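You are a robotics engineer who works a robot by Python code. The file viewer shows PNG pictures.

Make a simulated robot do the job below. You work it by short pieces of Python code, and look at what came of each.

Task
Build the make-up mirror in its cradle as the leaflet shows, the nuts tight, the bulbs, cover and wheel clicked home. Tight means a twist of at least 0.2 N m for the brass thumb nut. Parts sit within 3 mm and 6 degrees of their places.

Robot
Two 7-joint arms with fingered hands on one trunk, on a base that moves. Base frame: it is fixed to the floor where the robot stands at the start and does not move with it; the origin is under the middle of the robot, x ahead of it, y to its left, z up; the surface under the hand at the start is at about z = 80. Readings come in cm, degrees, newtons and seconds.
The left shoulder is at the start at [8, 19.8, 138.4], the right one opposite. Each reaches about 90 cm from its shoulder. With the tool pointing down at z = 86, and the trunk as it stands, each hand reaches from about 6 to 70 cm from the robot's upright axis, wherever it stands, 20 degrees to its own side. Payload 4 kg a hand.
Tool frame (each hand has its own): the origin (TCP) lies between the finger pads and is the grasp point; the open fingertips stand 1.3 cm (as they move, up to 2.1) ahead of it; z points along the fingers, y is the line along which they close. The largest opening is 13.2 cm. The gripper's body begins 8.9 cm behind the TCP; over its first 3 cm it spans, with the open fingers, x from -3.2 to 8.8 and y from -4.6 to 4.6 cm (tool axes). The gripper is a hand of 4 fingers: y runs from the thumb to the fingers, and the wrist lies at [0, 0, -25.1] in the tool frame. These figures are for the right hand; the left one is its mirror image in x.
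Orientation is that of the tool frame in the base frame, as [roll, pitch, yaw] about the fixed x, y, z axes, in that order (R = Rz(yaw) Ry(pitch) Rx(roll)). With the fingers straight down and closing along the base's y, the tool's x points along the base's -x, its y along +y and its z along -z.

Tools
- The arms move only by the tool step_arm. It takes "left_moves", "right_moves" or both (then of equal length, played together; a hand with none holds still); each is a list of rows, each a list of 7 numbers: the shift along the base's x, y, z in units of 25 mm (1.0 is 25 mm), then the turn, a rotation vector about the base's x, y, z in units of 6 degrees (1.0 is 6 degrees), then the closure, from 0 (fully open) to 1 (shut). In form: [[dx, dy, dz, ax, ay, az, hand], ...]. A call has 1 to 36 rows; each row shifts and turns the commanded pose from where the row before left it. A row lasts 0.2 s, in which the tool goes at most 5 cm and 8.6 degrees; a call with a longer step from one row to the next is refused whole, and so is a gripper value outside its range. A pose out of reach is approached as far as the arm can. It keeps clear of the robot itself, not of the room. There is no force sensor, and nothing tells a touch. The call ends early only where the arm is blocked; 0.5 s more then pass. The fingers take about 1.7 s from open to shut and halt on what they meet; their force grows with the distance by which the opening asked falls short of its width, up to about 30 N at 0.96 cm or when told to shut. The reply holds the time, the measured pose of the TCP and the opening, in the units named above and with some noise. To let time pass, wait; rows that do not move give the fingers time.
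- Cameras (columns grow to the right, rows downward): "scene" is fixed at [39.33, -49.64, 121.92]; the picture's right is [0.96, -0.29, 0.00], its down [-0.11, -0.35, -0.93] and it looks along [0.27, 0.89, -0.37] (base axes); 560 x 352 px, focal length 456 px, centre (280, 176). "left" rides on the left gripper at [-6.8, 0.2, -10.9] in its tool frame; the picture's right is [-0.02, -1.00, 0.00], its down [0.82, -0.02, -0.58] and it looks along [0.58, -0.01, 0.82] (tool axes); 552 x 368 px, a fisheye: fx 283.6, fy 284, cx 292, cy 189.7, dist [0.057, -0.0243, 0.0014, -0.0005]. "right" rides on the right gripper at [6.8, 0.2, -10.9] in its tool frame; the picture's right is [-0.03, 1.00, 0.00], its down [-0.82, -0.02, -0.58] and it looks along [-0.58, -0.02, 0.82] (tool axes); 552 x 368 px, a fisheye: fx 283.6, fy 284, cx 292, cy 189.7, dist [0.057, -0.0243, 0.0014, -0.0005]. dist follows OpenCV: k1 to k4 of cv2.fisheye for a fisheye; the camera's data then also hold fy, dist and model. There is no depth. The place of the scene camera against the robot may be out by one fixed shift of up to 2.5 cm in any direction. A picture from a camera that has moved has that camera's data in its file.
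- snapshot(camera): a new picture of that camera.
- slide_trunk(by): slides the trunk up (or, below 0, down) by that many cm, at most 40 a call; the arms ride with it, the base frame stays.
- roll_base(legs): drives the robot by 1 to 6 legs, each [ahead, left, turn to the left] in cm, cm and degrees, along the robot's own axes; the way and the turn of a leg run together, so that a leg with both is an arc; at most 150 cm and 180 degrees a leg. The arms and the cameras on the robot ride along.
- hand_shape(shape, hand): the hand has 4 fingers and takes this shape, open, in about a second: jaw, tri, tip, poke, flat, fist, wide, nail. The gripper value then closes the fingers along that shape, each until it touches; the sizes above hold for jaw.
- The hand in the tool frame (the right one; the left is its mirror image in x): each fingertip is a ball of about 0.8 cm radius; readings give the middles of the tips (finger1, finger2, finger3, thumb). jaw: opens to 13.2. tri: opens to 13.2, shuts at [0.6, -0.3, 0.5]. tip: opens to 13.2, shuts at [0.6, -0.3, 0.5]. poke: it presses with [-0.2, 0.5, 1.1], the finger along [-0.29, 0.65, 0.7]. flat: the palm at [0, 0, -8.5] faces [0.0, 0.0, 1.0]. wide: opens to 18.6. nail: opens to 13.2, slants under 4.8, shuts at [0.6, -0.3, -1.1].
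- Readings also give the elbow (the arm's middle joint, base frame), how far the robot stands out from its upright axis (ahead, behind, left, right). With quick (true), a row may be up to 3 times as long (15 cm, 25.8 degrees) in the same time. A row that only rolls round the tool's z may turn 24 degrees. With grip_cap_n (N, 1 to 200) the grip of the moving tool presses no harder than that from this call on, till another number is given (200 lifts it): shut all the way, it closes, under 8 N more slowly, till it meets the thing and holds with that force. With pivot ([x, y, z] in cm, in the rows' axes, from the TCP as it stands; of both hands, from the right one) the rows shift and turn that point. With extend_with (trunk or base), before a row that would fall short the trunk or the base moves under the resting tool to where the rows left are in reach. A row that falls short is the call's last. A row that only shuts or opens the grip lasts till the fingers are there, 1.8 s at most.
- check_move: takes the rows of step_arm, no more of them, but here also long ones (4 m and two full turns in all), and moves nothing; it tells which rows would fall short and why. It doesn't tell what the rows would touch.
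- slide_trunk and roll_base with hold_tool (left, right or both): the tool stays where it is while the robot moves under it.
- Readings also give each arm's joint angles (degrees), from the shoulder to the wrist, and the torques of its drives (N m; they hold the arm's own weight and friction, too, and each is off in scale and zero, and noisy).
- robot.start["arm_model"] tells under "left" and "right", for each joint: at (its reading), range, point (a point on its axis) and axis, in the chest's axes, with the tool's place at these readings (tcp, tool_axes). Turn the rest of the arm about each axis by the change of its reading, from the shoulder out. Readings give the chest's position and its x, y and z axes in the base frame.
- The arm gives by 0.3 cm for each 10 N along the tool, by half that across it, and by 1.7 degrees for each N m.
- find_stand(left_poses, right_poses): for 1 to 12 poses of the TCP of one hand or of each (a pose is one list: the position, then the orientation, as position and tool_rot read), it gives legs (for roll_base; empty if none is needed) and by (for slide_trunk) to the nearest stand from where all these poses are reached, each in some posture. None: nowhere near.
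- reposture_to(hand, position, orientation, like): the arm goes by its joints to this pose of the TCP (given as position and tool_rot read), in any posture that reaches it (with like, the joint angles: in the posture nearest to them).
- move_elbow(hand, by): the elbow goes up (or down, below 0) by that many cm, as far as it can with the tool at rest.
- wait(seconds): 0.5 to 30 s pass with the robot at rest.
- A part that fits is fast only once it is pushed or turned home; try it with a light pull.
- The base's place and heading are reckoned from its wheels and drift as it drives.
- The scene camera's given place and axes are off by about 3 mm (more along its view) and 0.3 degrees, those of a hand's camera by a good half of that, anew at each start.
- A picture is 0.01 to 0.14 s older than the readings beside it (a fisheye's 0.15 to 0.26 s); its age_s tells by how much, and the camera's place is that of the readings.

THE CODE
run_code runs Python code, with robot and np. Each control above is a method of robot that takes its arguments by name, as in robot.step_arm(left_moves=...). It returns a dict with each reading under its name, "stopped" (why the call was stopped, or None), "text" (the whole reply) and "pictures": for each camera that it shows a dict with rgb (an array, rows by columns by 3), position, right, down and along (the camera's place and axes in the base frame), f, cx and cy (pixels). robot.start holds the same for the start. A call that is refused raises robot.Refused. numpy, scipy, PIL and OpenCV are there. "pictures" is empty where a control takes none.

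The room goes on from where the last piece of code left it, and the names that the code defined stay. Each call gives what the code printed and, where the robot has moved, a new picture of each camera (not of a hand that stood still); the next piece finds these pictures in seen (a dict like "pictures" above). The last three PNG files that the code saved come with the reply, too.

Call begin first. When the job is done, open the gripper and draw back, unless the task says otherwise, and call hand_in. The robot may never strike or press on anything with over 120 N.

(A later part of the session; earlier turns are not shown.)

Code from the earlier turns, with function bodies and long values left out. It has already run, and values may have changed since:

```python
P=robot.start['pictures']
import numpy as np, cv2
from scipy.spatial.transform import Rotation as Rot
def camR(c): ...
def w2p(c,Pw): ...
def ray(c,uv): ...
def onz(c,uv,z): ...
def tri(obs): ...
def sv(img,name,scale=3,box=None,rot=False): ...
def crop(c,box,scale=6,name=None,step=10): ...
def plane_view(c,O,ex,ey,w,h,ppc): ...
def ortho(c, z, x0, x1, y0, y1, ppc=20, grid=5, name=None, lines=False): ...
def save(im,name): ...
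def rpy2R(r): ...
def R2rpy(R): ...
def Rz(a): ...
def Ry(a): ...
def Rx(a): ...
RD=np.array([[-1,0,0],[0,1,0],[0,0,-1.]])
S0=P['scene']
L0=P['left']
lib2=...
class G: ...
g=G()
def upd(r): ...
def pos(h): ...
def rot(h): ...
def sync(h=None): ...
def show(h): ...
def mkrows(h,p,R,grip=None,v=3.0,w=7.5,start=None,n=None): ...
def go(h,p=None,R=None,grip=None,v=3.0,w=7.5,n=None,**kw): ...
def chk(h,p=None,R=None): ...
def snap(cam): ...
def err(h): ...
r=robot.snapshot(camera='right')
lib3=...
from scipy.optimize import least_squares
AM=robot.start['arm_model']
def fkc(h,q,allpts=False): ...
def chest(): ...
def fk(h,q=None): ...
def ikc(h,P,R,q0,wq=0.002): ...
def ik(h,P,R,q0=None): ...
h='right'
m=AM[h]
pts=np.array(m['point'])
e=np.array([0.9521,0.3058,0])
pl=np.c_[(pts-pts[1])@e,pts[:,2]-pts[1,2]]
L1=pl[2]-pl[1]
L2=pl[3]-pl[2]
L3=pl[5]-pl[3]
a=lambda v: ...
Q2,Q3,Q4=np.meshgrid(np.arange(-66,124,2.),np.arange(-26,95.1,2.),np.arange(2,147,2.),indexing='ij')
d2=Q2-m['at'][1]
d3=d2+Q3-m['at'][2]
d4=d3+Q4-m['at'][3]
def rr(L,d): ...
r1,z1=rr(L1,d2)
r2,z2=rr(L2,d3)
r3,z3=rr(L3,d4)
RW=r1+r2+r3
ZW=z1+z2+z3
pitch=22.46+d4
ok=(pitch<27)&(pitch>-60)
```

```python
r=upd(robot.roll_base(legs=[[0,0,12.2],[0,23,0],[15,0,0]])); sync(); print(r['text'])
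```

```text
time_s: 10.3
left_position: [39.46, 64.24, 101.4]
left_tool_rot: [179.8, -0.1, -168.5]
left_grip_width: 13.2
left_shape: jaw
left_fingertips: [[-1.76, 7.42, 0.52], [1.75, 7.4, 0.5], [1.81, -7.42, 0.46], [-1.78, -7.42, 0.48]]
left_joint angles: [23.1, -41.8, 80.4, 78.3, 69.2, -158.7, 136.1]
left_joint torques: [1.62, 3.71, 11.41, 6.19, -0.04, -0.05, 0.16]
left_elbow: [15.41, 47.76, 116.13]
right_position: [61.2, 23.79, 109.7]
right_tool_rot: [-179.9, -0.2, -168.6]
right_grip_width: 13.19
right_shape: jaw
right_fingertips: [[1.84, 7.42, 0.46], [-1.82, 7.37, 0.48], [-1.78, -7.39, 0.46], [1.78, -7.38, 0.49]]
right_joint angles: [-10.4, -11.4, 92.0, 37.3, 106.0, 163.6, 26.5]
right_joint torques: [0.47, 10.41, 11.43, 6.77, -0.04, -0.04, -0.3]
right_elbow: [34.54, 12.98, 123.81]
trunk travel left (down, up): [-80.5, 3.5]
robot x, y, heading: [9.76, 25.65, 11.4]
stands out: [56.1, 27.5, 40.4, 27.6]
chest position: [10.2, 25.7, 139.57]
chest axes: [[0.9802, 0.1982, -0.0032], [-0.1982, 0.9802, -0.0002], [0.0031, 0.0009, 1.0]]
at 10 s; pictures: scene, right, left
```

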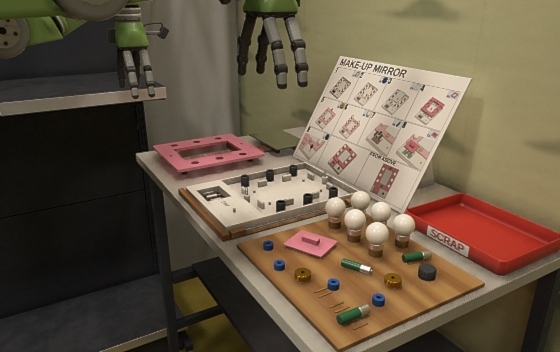

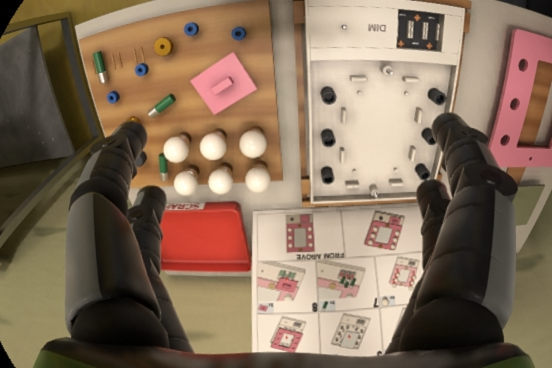

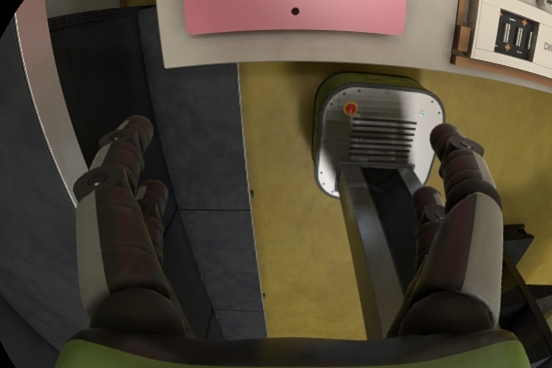

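```python
lib2 = r'''
TH=12.0; RW=Rz(-TH)   # base -> table frame
def camW(c):
    d=dict(c)
    for k in ('position','right','down','along'): d[k]=RW@np.array(c[k],float)
    return d
def upd(r):
    g.st=r
    if r.get('stopped'): print('STOPPED:',r['stopped'])
    for l in r['text'].split('\n'):
        if 'out of reach' in l or 'fall short' in l or 'fell short' in l: print('SHORT:',l)
    return r
def pos(h): return RW@np.array(g.st[h+'_position'],float)
def rot(h): return RW@rpy2R(g.st[h+'_tool_rot'])
def chest():
    return RW@np.array(g.st['chest position']),RW@np.array(g.st['chest axes']).T
def sync(h=None):
    for k in ([h] if h else ['left','right']): g.cmd[k]=(pos(k),rot(k))
def yawof(R): return Rot.from_matrix(R@RD.T).as_rotvec(degrees=True)
def show(h):
    s=g.st; print(h,'t',s['time_s'],'pos',pos(h),'rv',yawof(rot(h)),'w',s[h+'_grip_width'],'q',s[h+'_joint angles'],'chest z',s['chest position'][2])
def mkrows(h,p,R,grip=None,v=3.0,w=7.5,start=None,n=None):
    p0,R0=start if start is not None else g.cmd[h]
    p=p0 if p is None else np.asarray(p,float); R=R0 if R is None else R
    d=RW.T@(p-p0); rv=RW.T@Rot.from_matrix(R@R0.T).as_rotvec(degrees=True)
    if n is None: n=max(1,int(np.ceil(max(np.linalg.norm(d)/v,np.linalg.norm(rv)/w)-1e-9)))
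    gr=g.grip[h] if grip is None else grip
    return [[float(x) for x in list(d/n/2.5)+list(rv/n/6)+[gr]] for i in range(n)],(p,R)
class Short(Exception): pass
def is_short(t): return ('fall short' in t) or ('out of reach' in t)
def go(h,p=None,R=None,grip=None,v=3.0,w=7.5,n=None,check=True,**kw):
    rows,end=mkrows(h,p,R,grip,v,w,n=n)
    if check and (p is not None or R is not None):
        t=chk(h,p,R)
        if 'would fall short' in t: raise Short(t)
    r=None
    for i in range(0,len(rows),36):
        r=upd(robot.step_arm(**{h+'_moves':rows[i:i+36]},**kw))
        if r['stopped'] or 'out of reach' in r['text']:
            sync(h); g.grip[h]=rows[0][6]; raise Short(str(r['stopped'])+r['text'][-400:])
    g.cmd[h]=end; g.grip[h]=rows[0][6]
    return r
def chk(h,p=None,R=None):
    rows,end=mkrows(h,p,R,None,5,10)
    r=robot.check_move(**{h+'_moves':rows}); return r['text'] if isinstance(r,dict) else r
def snap(cam):
    r=robot.snapshot(camera=cam)
    return camW(r['pictures'][cam])
def err(h):
    p,R=g.cmd[h]; return pos(h)-p, Rot.from_matrix(rot(h)@R.T).as_rotvec(degrees=True)
def wait(s=0.5): return upd(robot.wait(seconds=s))
def D(yaw=0,pitch=0,roll=0): return Rz(yaw)@Ry(pitch)@Rx(roll)@RD
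'''
open('lib2b.py','w').write(lib2); exec(lib2)
sync(); show('left'); show('right'); print(chest())
S1=camW(seen['scene']);R1=camW(seen['right']);L1=camW(seen['left'])
print(chk('right',pos('right')+[0,1,0]))
ortho(R1,82,50,110,-25,65,15,name='a.png')
crop(S1,(280,45,480,220),7,'b.png')
crop(R1,(240,190,440,360),7,'c.png')
```

```text
left t 10.3 pos [ 51.95  54.63 101.4 ] rv [ 0.2  0.1 -0.5] w 13.2 q [23.1, -41.8, 80.4, 78.3, 69.2, -158.7, 136.1] chest z 139.57
right t 10.3 pos [ 64.81  10.55 109.7 ] rv [-0.1  0.2 -0.6] w 13.19 q [-10.4, -11.4, 92.0, 37.3, 106.0, 163.6, 26.5] chest z 139.57
(array([ 15.32,  23.02, 139.57]), array([[ 1.  ,  0.01,  0.  ],
       [-0.01,  1.  ,  0.  ],
       [-0.  , -0.  ,  1.  ]]))
every row is in reach
right fingertips at the last pose, as now bent (base frame): [[57.6, 31.5, 109.4], [61.1, 32.2, 109.3], [64.0, 17.7, 109.4], [60.5, 17.0, 109.4]]
at 10 s; pictures: scene, a.png, b.png, c.png
```

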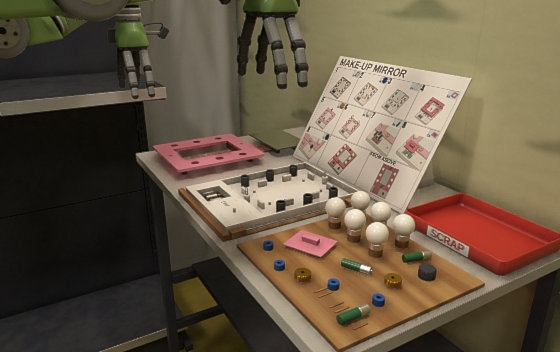

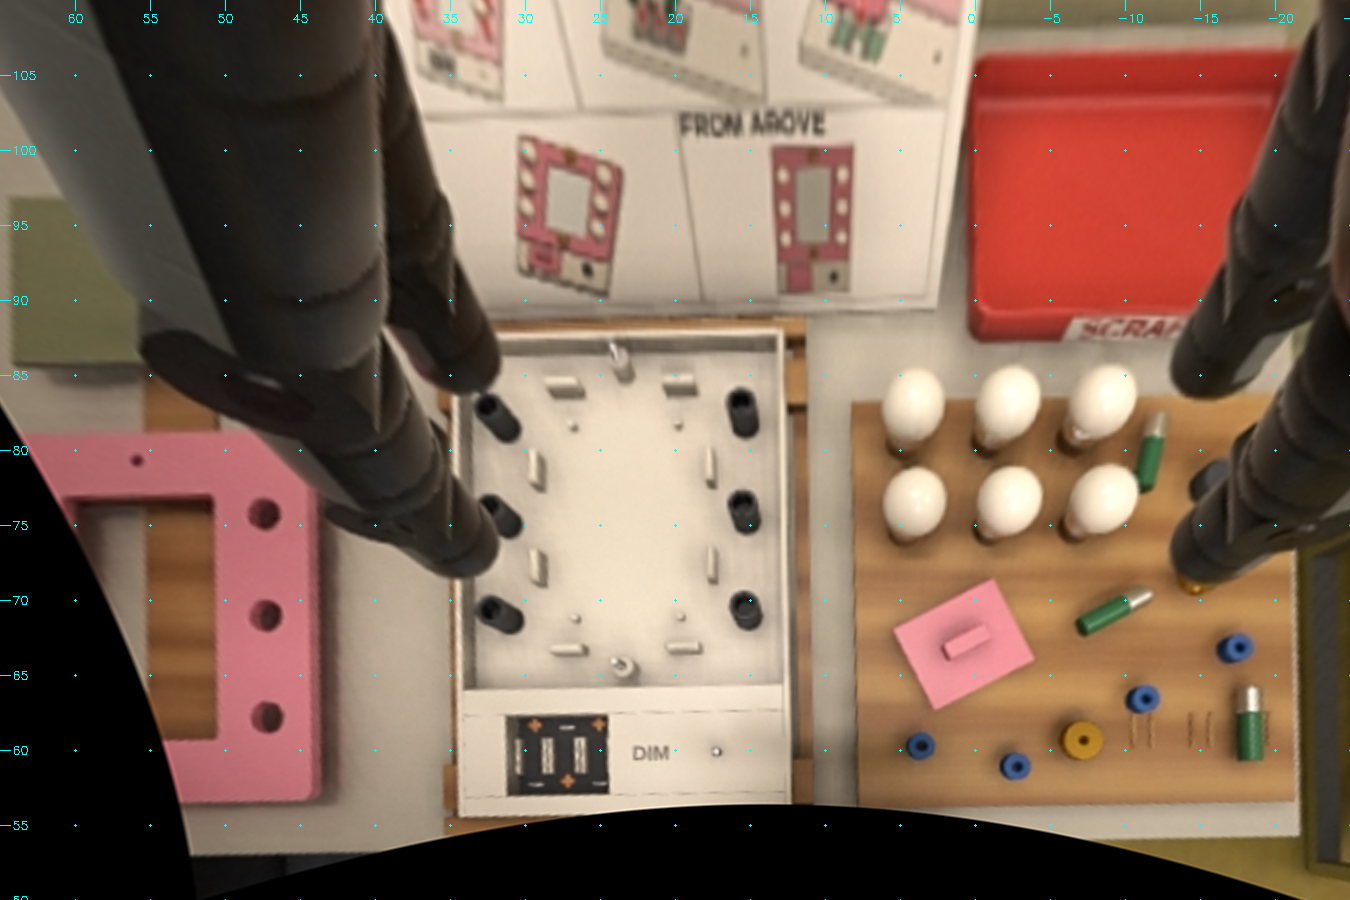

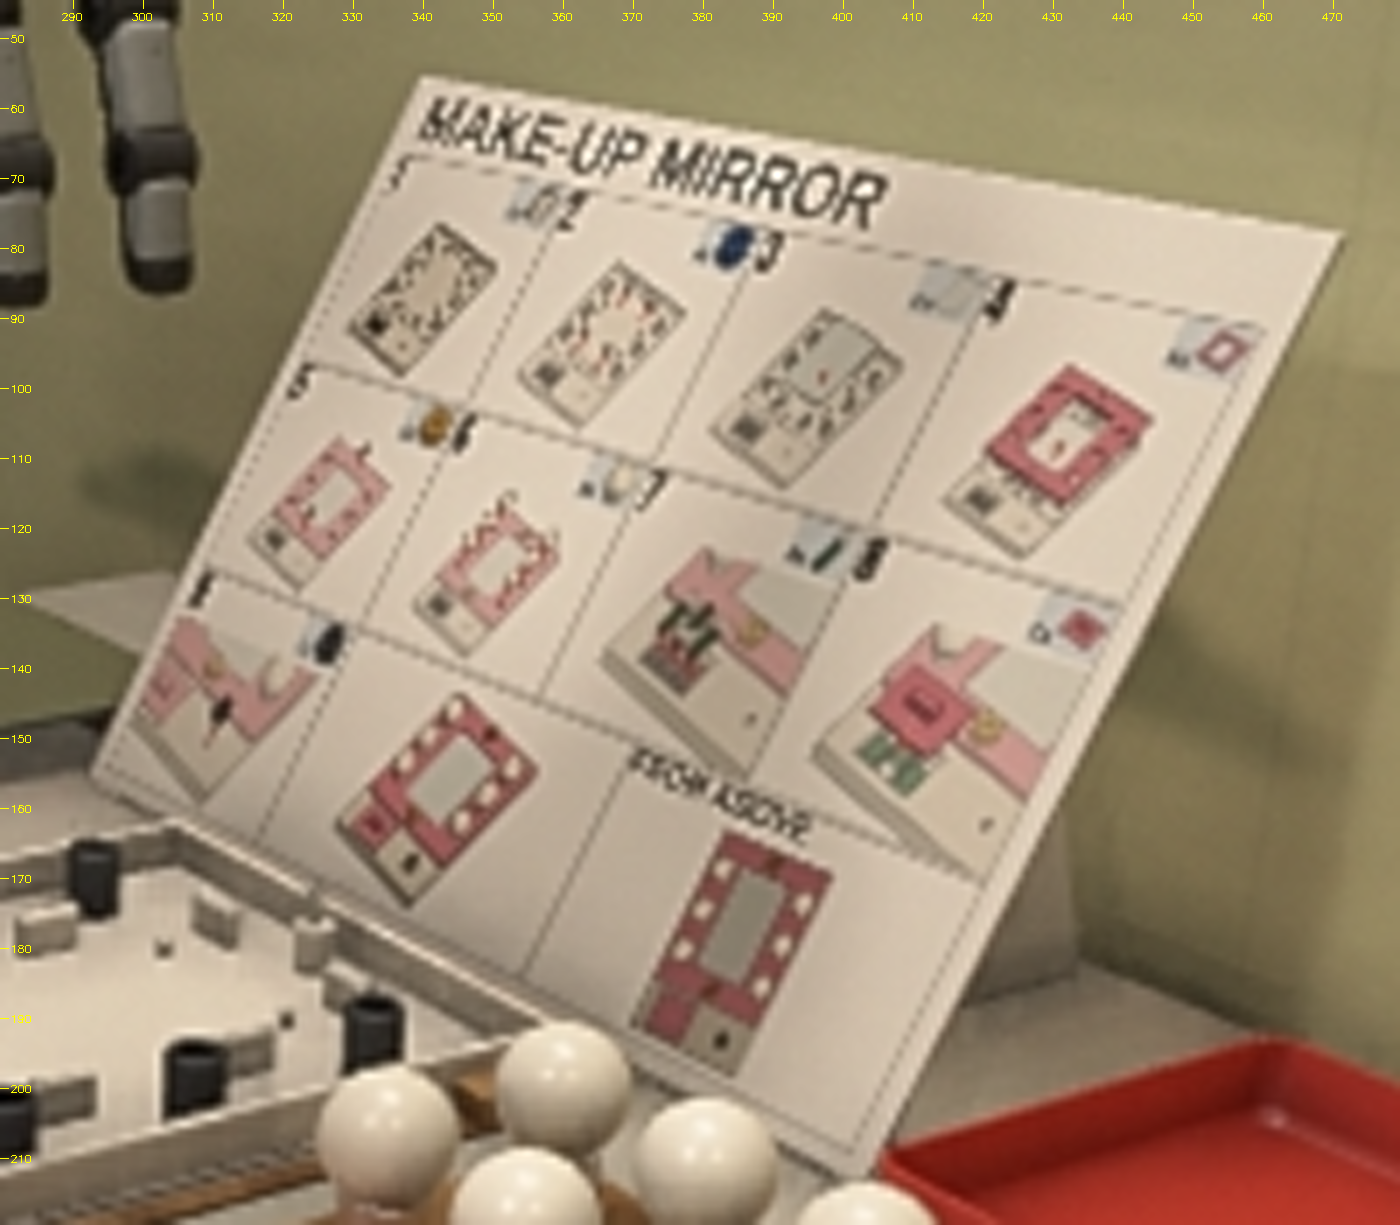

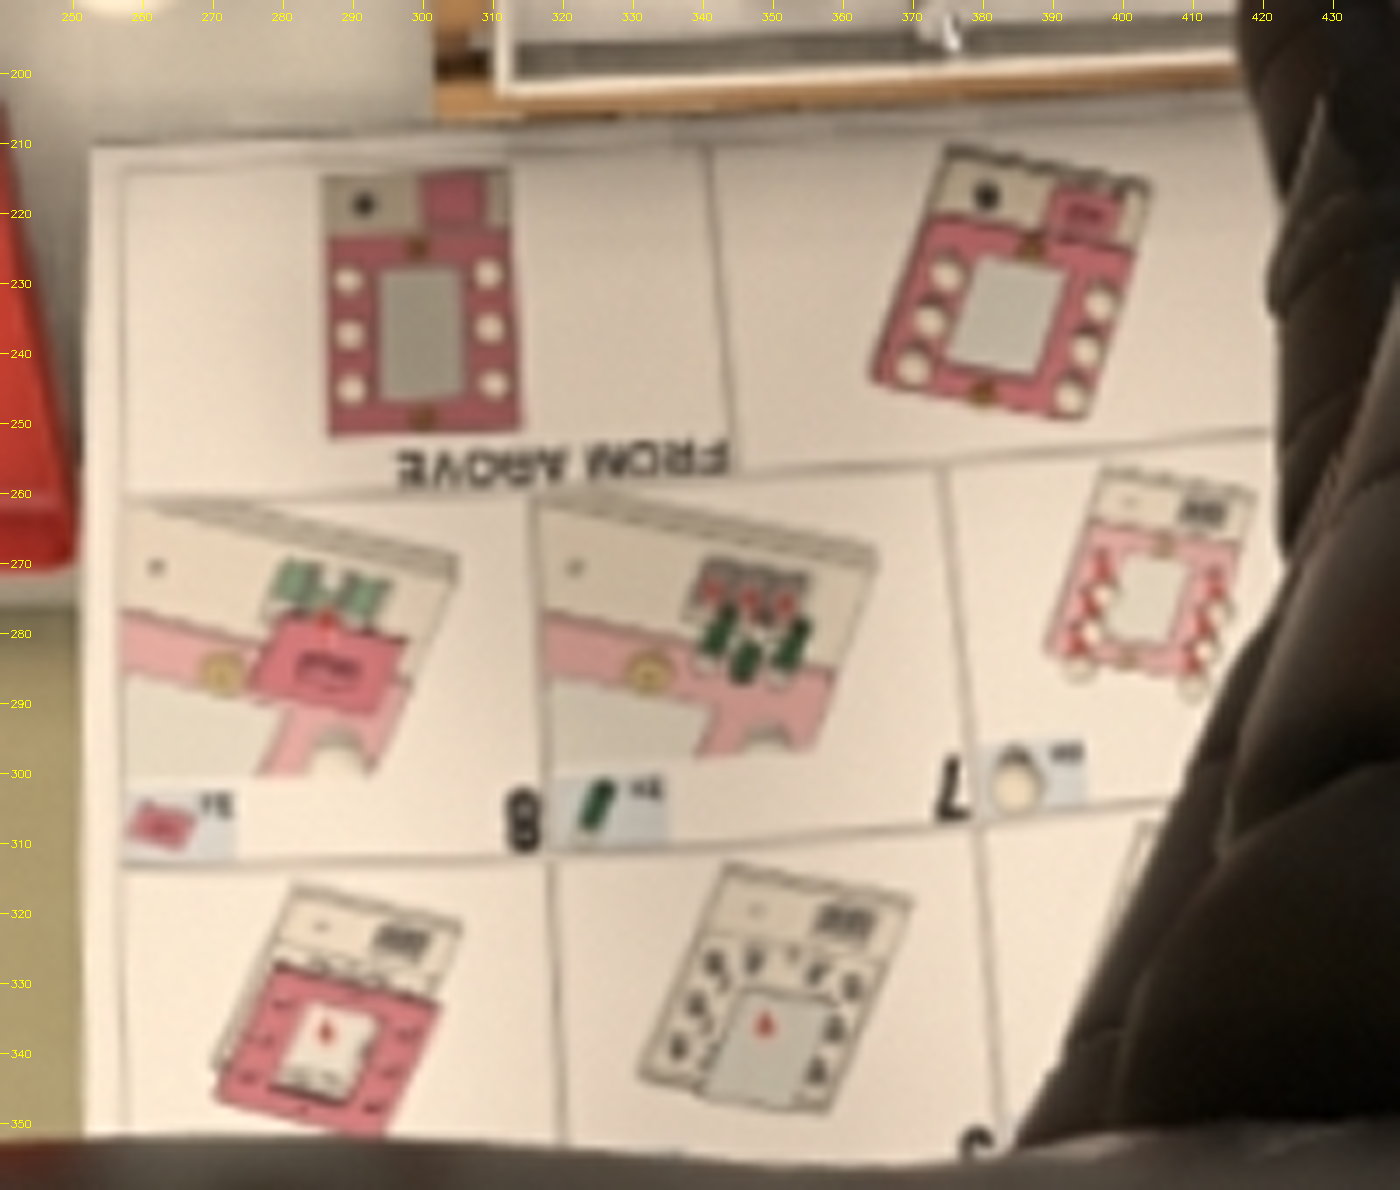

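```python
print(tri([(S1,(403.3,212.3)),(R1,(252.5,210.5))]))
print(tri([(S1,(404,124.5)),(R1,(314,306.5))]))
print(tri([(S1,(373,114.5)),(R1,(376,302))]))
print(tri([(S1,(431,108.5)),(R1,(286,336.5))]))
r=upd(robot.roll_base(legs=[[12,0,0]])); sync(); print(r['text'])
show('left');show('right')
```

```text
(array([89.14,  2.65, 82.17]), [array([ 0.42, -0.32]), array([ 0.17, -0.56])])
(array([96.9 , 12.77, 96.72]), [array([ 0.35, -0.47]), array([ 0.14, -0.76])])
(array([96.59, 22.55, 96.79]), [array([ 0.25, -0.3 ]), array([ 0.1 , -0.54])])
(array([ 99.42,   8.34, 100.7 ]), [array([ 0.04, -0.06]), array([ 0.01, -0.09])])
time_s: 12.3
left_position: [51.44, 66.79, 101.45]
left_tool_rot: [179.8, -0.1, -168.5]
left_grip_width: 13.2
left_shape: jaw
left_fingertips: [[-1.76, 7.42, 0.52], [1.75, 7.4, 0.5], [1.81, -7.42, 0.46], [-1.78, -7.42, 0.48]]
left_joint angles: [23.1, -41.9, 80.4, 78.3, 69.2, -158.7, 136.1]
left_joint torques: [1.44, 4.07, 11.54, 6.27, -0.05, -0.11, 0.17]
left_elbow: [27.07, 50.01, 116.04]
right_position: [73.09, 26.14, 109.66]
right_tool_rot: [-179.9, -0.2, -168.6]
right_grip_width: 13.19
right_shape: jaw
right_fingertips: [[1.84, 7.42, 0.46], [-1.82, 7.37, 0.48], [-1.78, -7.39, 0.46], [1.78, -7.38, 0.49]]
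right_joint angles: [-10.4, -11.4, 92.0, 37.3, 106.0, 163.6, 26.5]
right_joint torques: [0.46, 11.02, 11.35, 6.49, -0.17, 0.03, -0.35]
right_elbow: [46.21, 15.44, 123.8]
trunk travel left (down, up): [-80.5, 3.5]
robot x, y, heading: [21.41, 28.35, 11.5]
stands out: [56.2, 27.5, 40.4, 27.6]
chest position: [21.98, 28.08, 139.57]
chest axes: [[0.9801, 0.1987, -0.0036], [-0.1987, 0.9801, -0.0004], [0.0034, 0.0011, 1.0]]
left t 12.3 pos [ 64.2   54.64 101.45] rv [ 0.2  0.1 -0.5] w 13.2 q [23.1, -41.9, 80.4, 78.3, 69.2, -158.7, 136.1] chest z 139.57
right t 12.3 pos [ 76.93  10.37 109.66] rv [-0.1  0.2 -0.6] w 13.19 q [-10.4, -11.4, 92.0, 37.3, 106.0, 163.6, 26.5] chest z 139.57
at 12 s; pictures: scene, right, left
```

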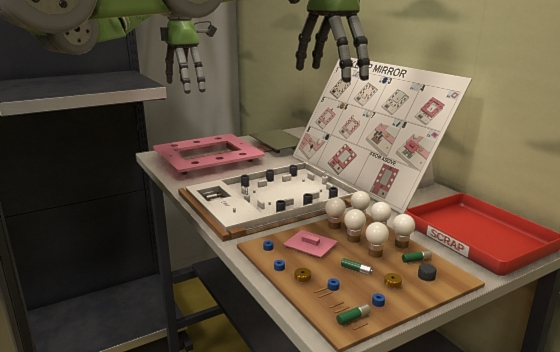

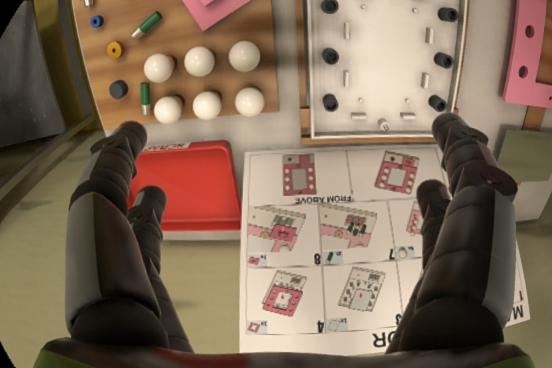

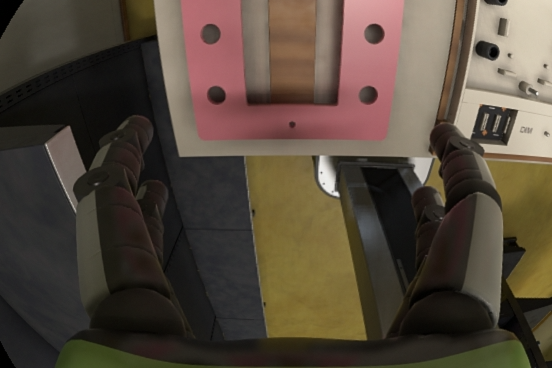

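```python
nL=np.array([-np.cos(np.radians(28)),0,np.sin(np.radians(28))]); upL=np.array([np.sin(np.radians(28)),0,np.cos(np.radians(28))])
OL=np.array([96.8,0,96.75])
def leafpose(v,s,d=22):
    R=D(0,-27); cam=OL+[0,v,0]+s*upL+d*nL
    return cam-R@np.array([6.8,0.2,-10.9]),R
def leafview(c,v,s,w=26,h=20,ppc=50):
    return plane_view(c,OL+[0,v+w/2,0]+(s+h/2)*upL,[0,-1,0],-upL,w,h,ppc)
LV={}
p,R=leafpose(13,3); print(p)
go('right',p,R); wait(0.5); show('right'); LV['a']=snap('right')
save(leafview(LV['a'],13,0,24,28,45),'a.png')
p,R=leafpose(33,3)
go('right',p,R); wait(0.5); show('right'); LV['b']=snap('right')
save(leafview(LV['b'],33,0,24,28,45),'b.png')
```

```text
[ 89.79  12.8  103.1 ]
right t 14.8 pos [ 89.55  12.66 103.35] rv [ -0.15 -26.9   -0.22] w 13.19 q [-13.0, 2.2, 47.8, 68.6, 137.4, 112.6, 64.2] chest z 139.1
right t 17.3 pos [ 89.67  32.8  103.25] rv [ -0.15 -26.9   -0.22] w 13.19 q [-34.9, 23.8, 34.4, 54.1, 130.2, 108.8, 86.7] chest z 138.7
at 17 s; pictures: scene, right, a.png, b.png
```

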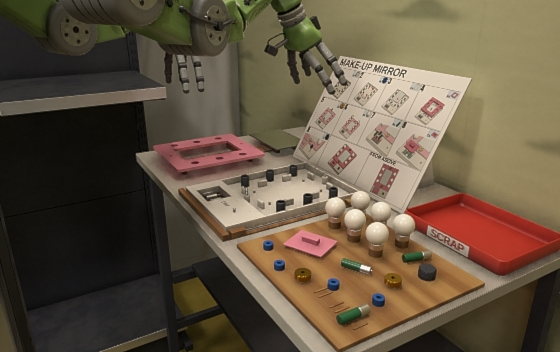

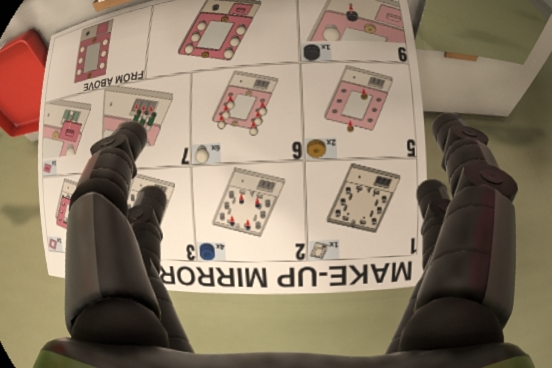

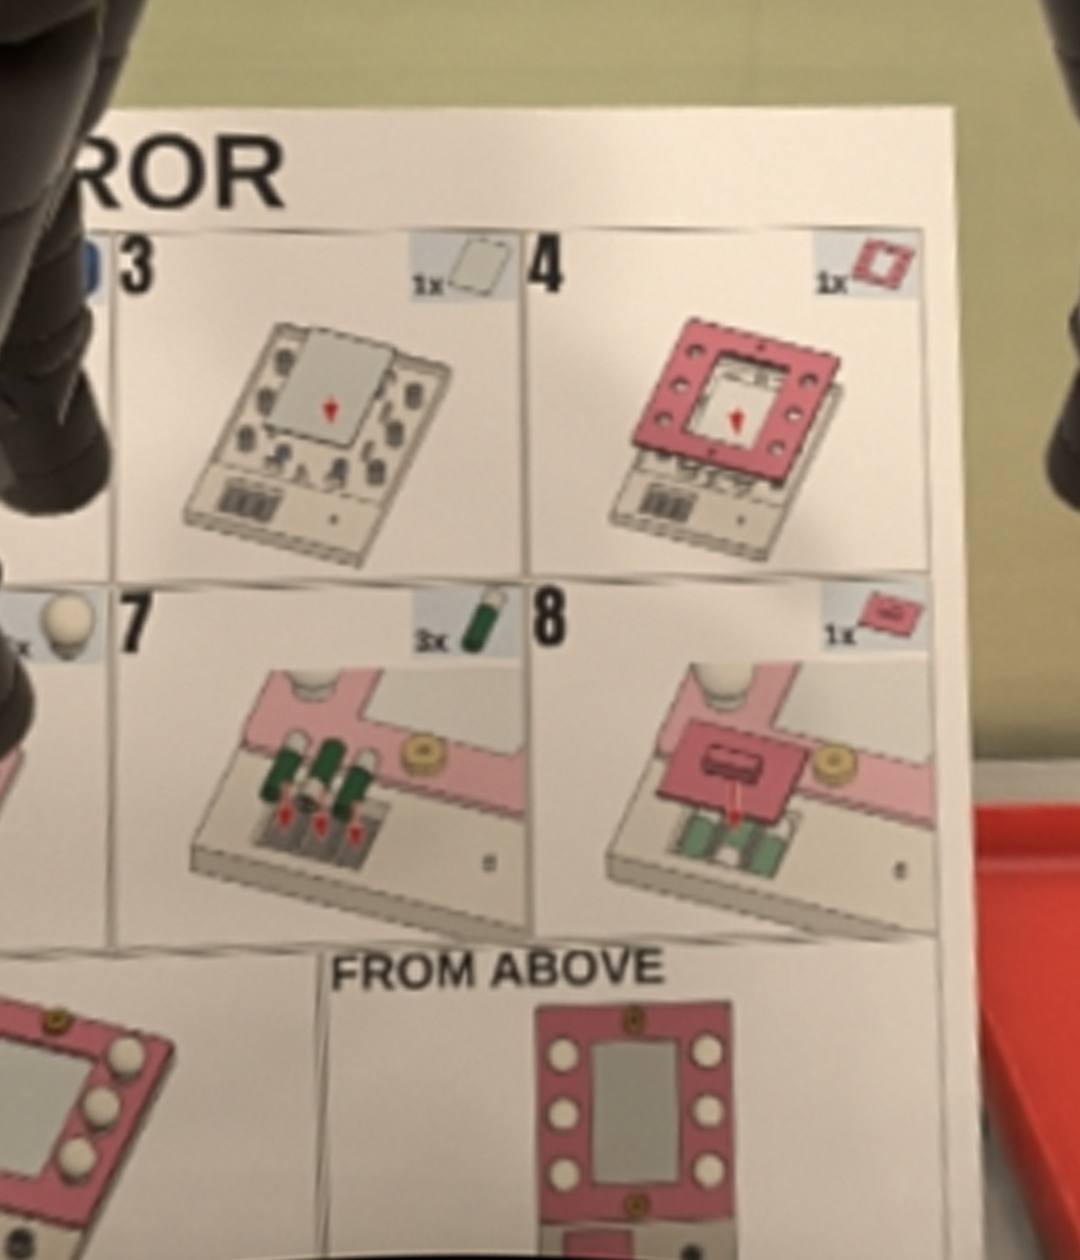

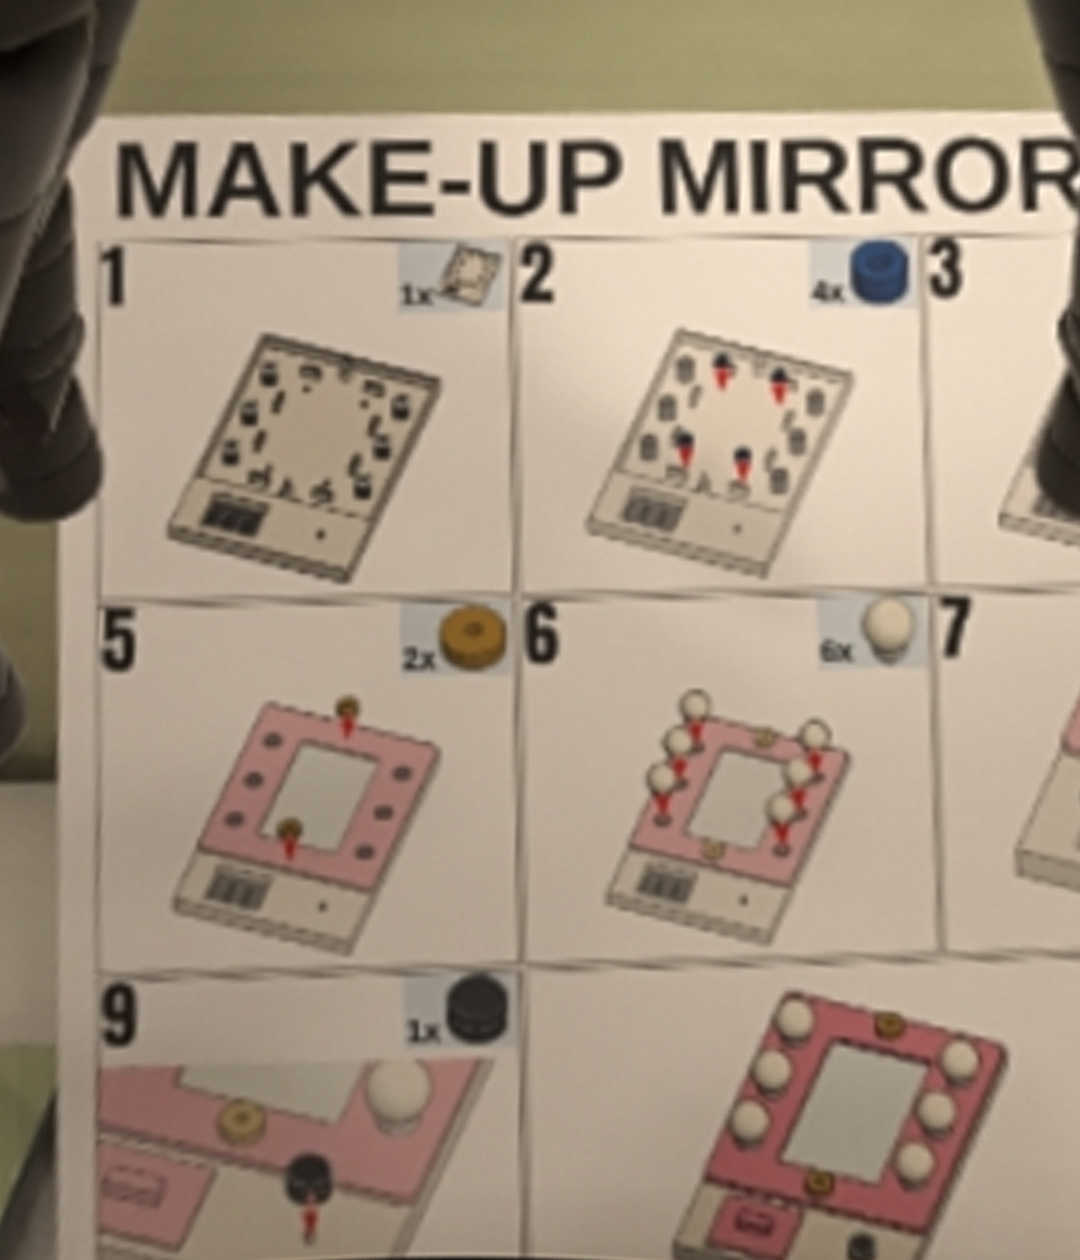

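```python
VIEWS=[]
def look(h='right',name=None,t=0.5):
    wait(t); c=snap(h); c['tp']=pos(h); c['tR']=rot(h); c['hand']=h; c['name']=name; c['q']=g.st[h+'_joint angles']; c['tips']=np.array(g.st[h+'_fingertips']); VIEWS.append(c); return c
go('right',[75,23.5,98],D(0,0)); c=look(); show('right')
sv(c['rgb'],'a.png',3,rot=True)
go('right',[62,23.5,94],D(0,0)); c=look(); show('right')
sv(c['rgb'],'b.png',3,rot=True)
go('right',[64,-6,96],D(0,0)); c=look(); show('right')
sv(c['rgb'],'c.png',3,rot=True)
```

```text
right t 19.7 pos [74.86 23.5  98.1 ] rv [ 0.1 -0.2  0.2] w 13.19 q [-27.4, -2.1, 56.7, 57.7, 121.1, 146.5, 57.8] chest z 138.63
right t 21.8 pos [61.93 23.36 94.23] rv [ 0.2 -0.2  0.2] w 13.19 q [-37.2, -27.4, 58.3, 80.7, 122.3, 145.0, 68.8] chest z 138.88
STOPPED: stopped in row 1 (left hand): the arm was blocked (arm near the robot's body); the commanded pose is now the measured one
Traceback (most recent call last):
  File "code10", line 9, in <module>
    go('right',[64,-6,96],D(0,0)); c=look(); show('right')
    ~~^^^^^^^^^^^^^^^^^^^^^^^^^^^
Short: stopped in row 1 (left hand): the arm was blocked (arm near the robot's body); the commanded pose is now the measured oneool's z of: [120.0, -250.0]
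trunk travel left (down, up): [-79.6, 4.4]
robot x, y, heading: [21.38, 28.34, 11.5]
stands out: [46.1, 27.5, 40.4, 32.4]
chest position: [21.61, 28.09, 138.65]
chest axes: [[0.9801, 0.1987, -0.001], [-0.1987, 0.9801, -0.0006], [0.0008, 0.0008, 1.0]]
stopped in row 1 (left hand): the arm was blocked (arm near the robot's body); the commanded pose is now the measured one
at 23 s; pictures: scene, right, a.png, b.png
```

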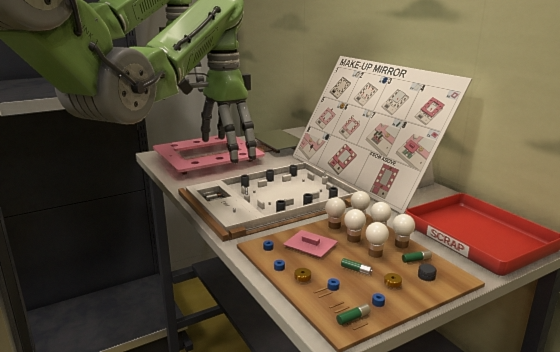

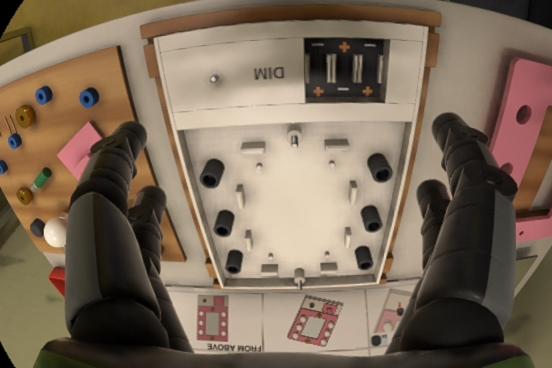

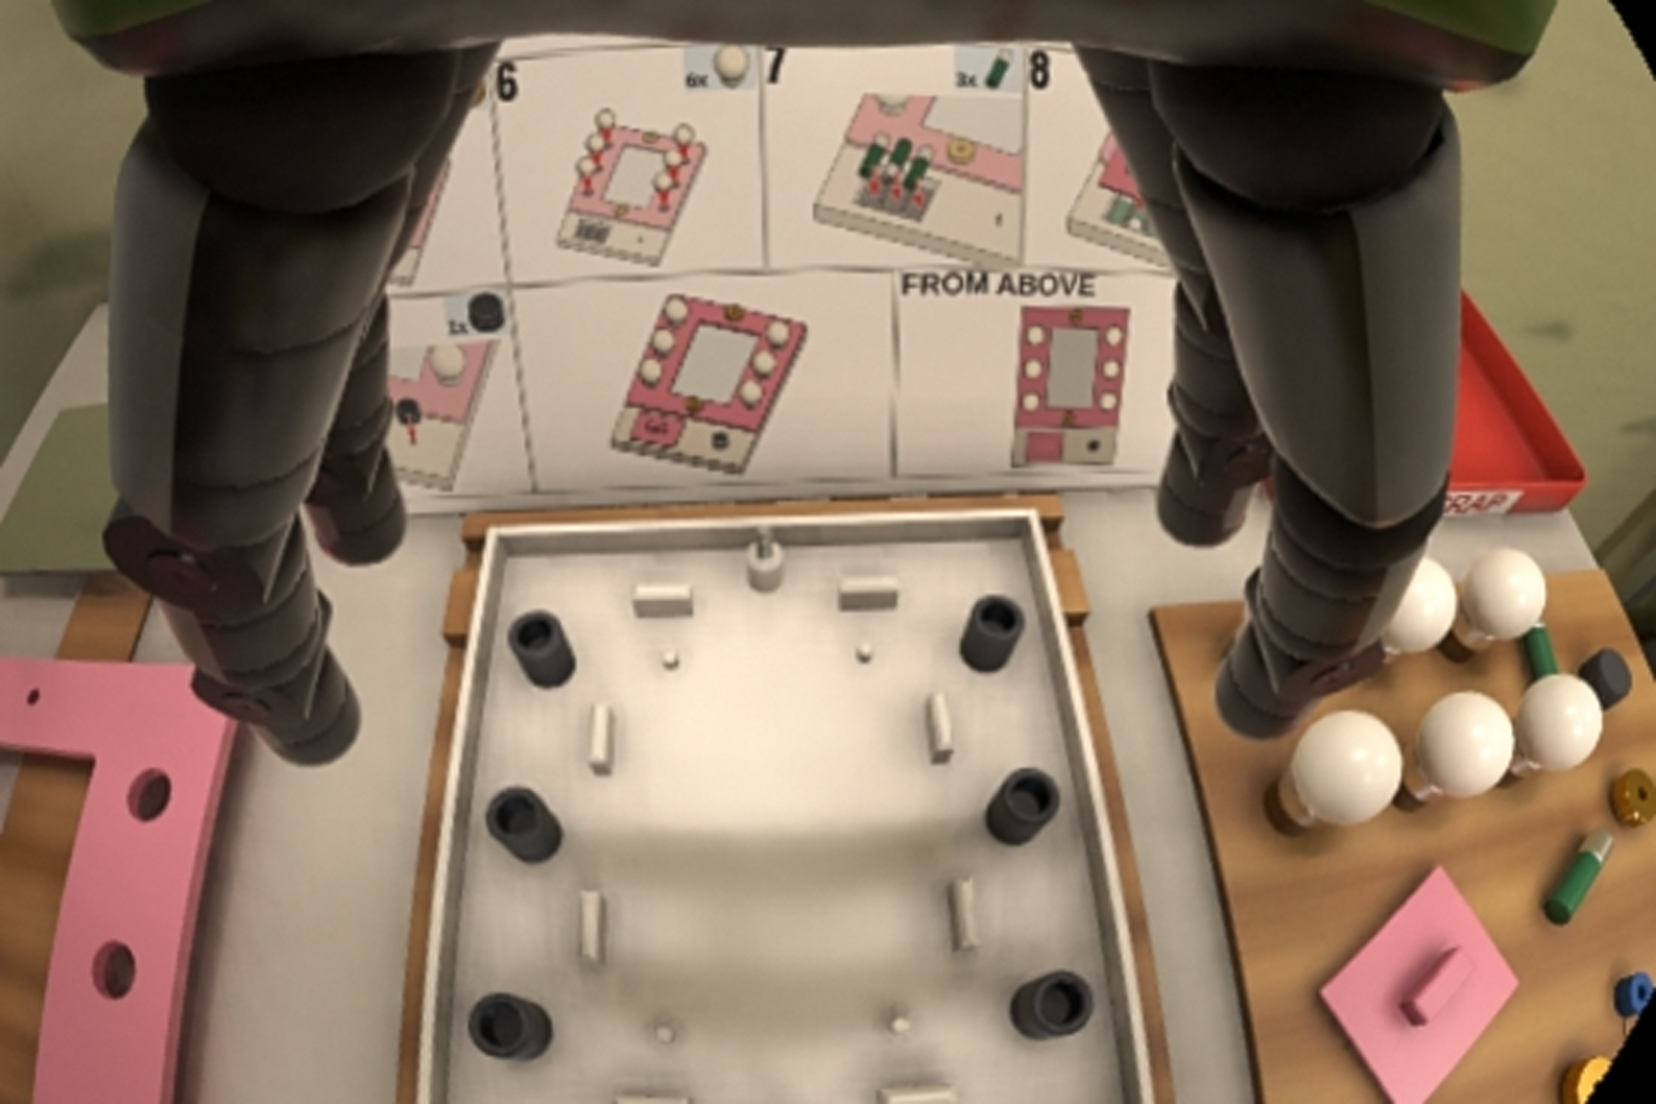

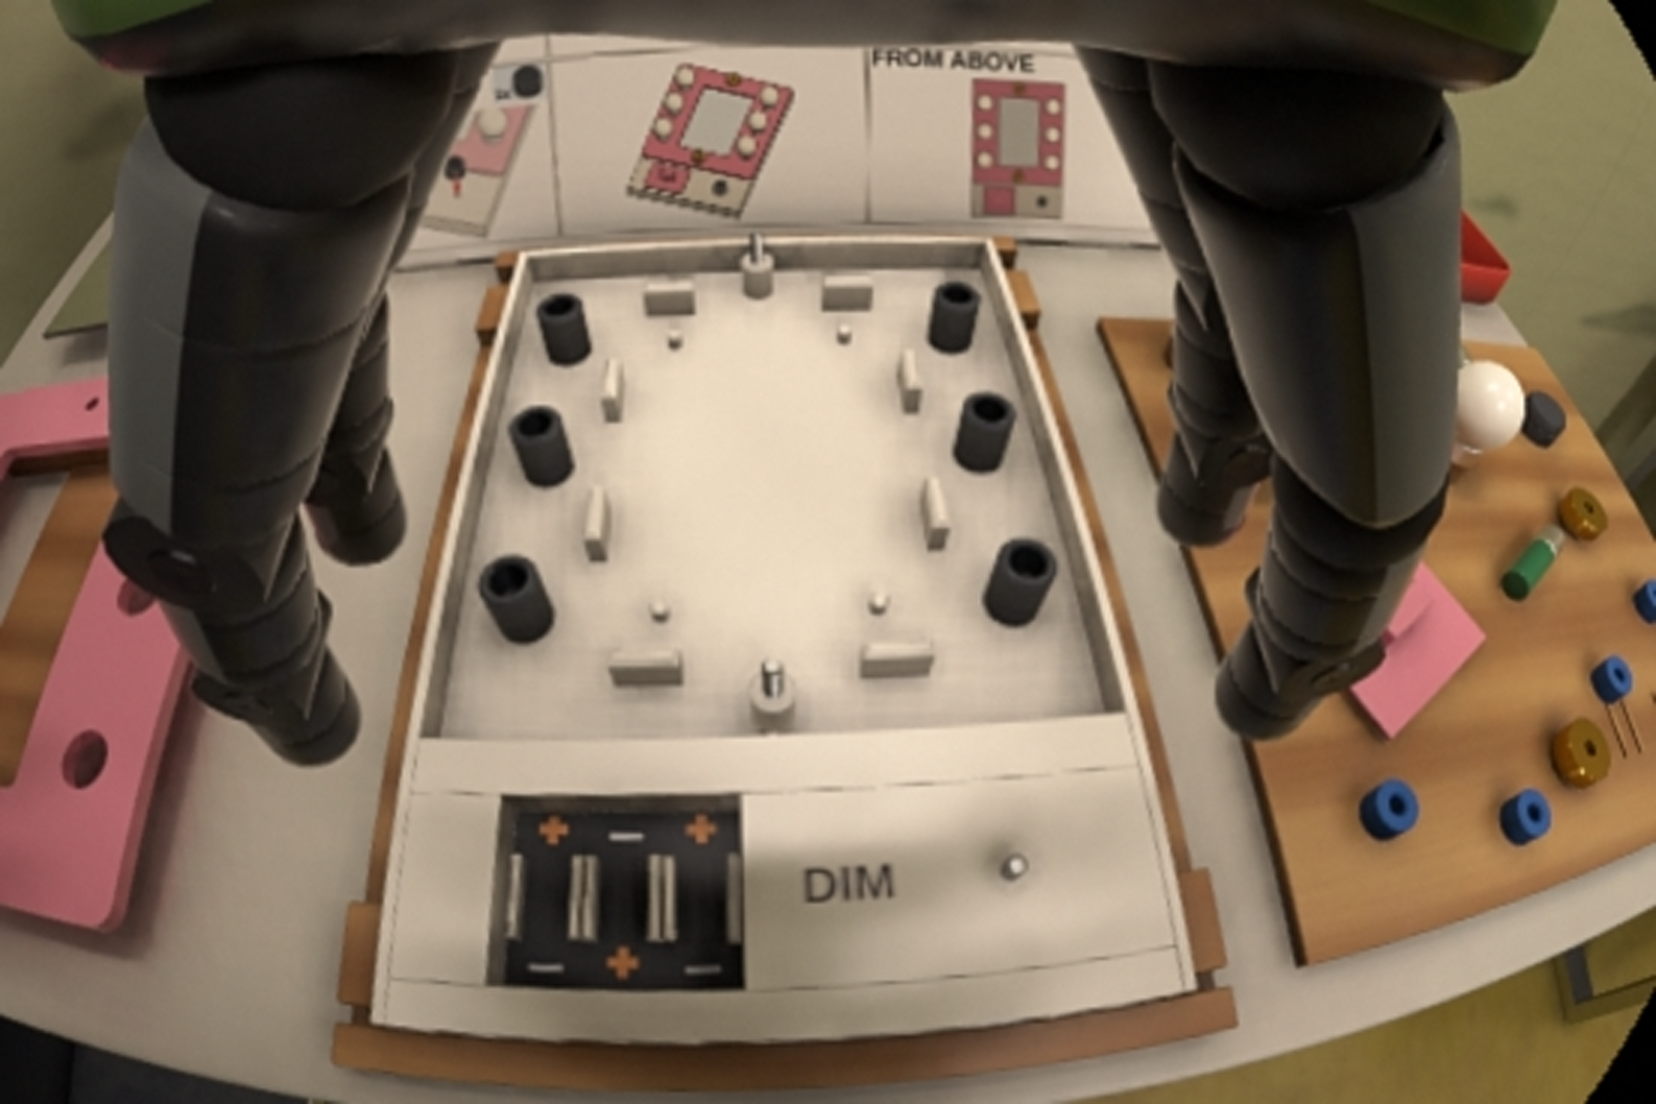

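```python
sync(); show('left'); show('right')
go('left',[74,54,100],D(0)); show('left')
r=upd(robot.move_elbow(hand='left',by=4)); show('left'); print(r['left_elbow'])
c=look('left'); sv(c['rgb'],'a.png',2.5)
go('right',[64,-6,96],D(0,0)); c=look(); show('right')
sv(c['rgb'],'c.png',3,rot=True)
```

```text
left t 22.6 pos [ 63.9   54.57 101.46] rv [ 0.2 -0.  -0.5] w 13.2 q [23.0, -42.9, 83.6, 76.6, 70.5, -160.2, 137.5] chest z 138.65
right t 22.6 pos [61.95 23.38 94.22] rv [ 0.1 -0.2  0.3] w 13.19 q [-37.2, -26.7, 57.5, 81.7, 120.6, 147.0, 67.1] chest z 138.65
left t 23.9 pos [ 74.06  54.18 100.06] rv [ 0.2  0.2 -0.1] w 13.2 q [16.9, -18.8, 76.3, 54.5, 58.6, -146.4, 132.4] chest z 139.07
left t 24.8 pos [ 73.96  54.11 100.16] rv [ 0.2 -0.  -0.2] w 13.2 q [16.8, -22.4, 83.4, 45.8, 50.7, -135.7, 124.5] chest z 140.54
[34.42, 53.55, 120.06]
right t 29.2 pos [63.93 -5.98 95.97] rv [ 0.3 -0.  -0.4] w 13.19 q [17.0, -36.8, 64.8, 84.7, 119.7, 148.3, 12.4] chest z 139.37
at 29 s; pictures: scene, right, left, a.png, c.png
```

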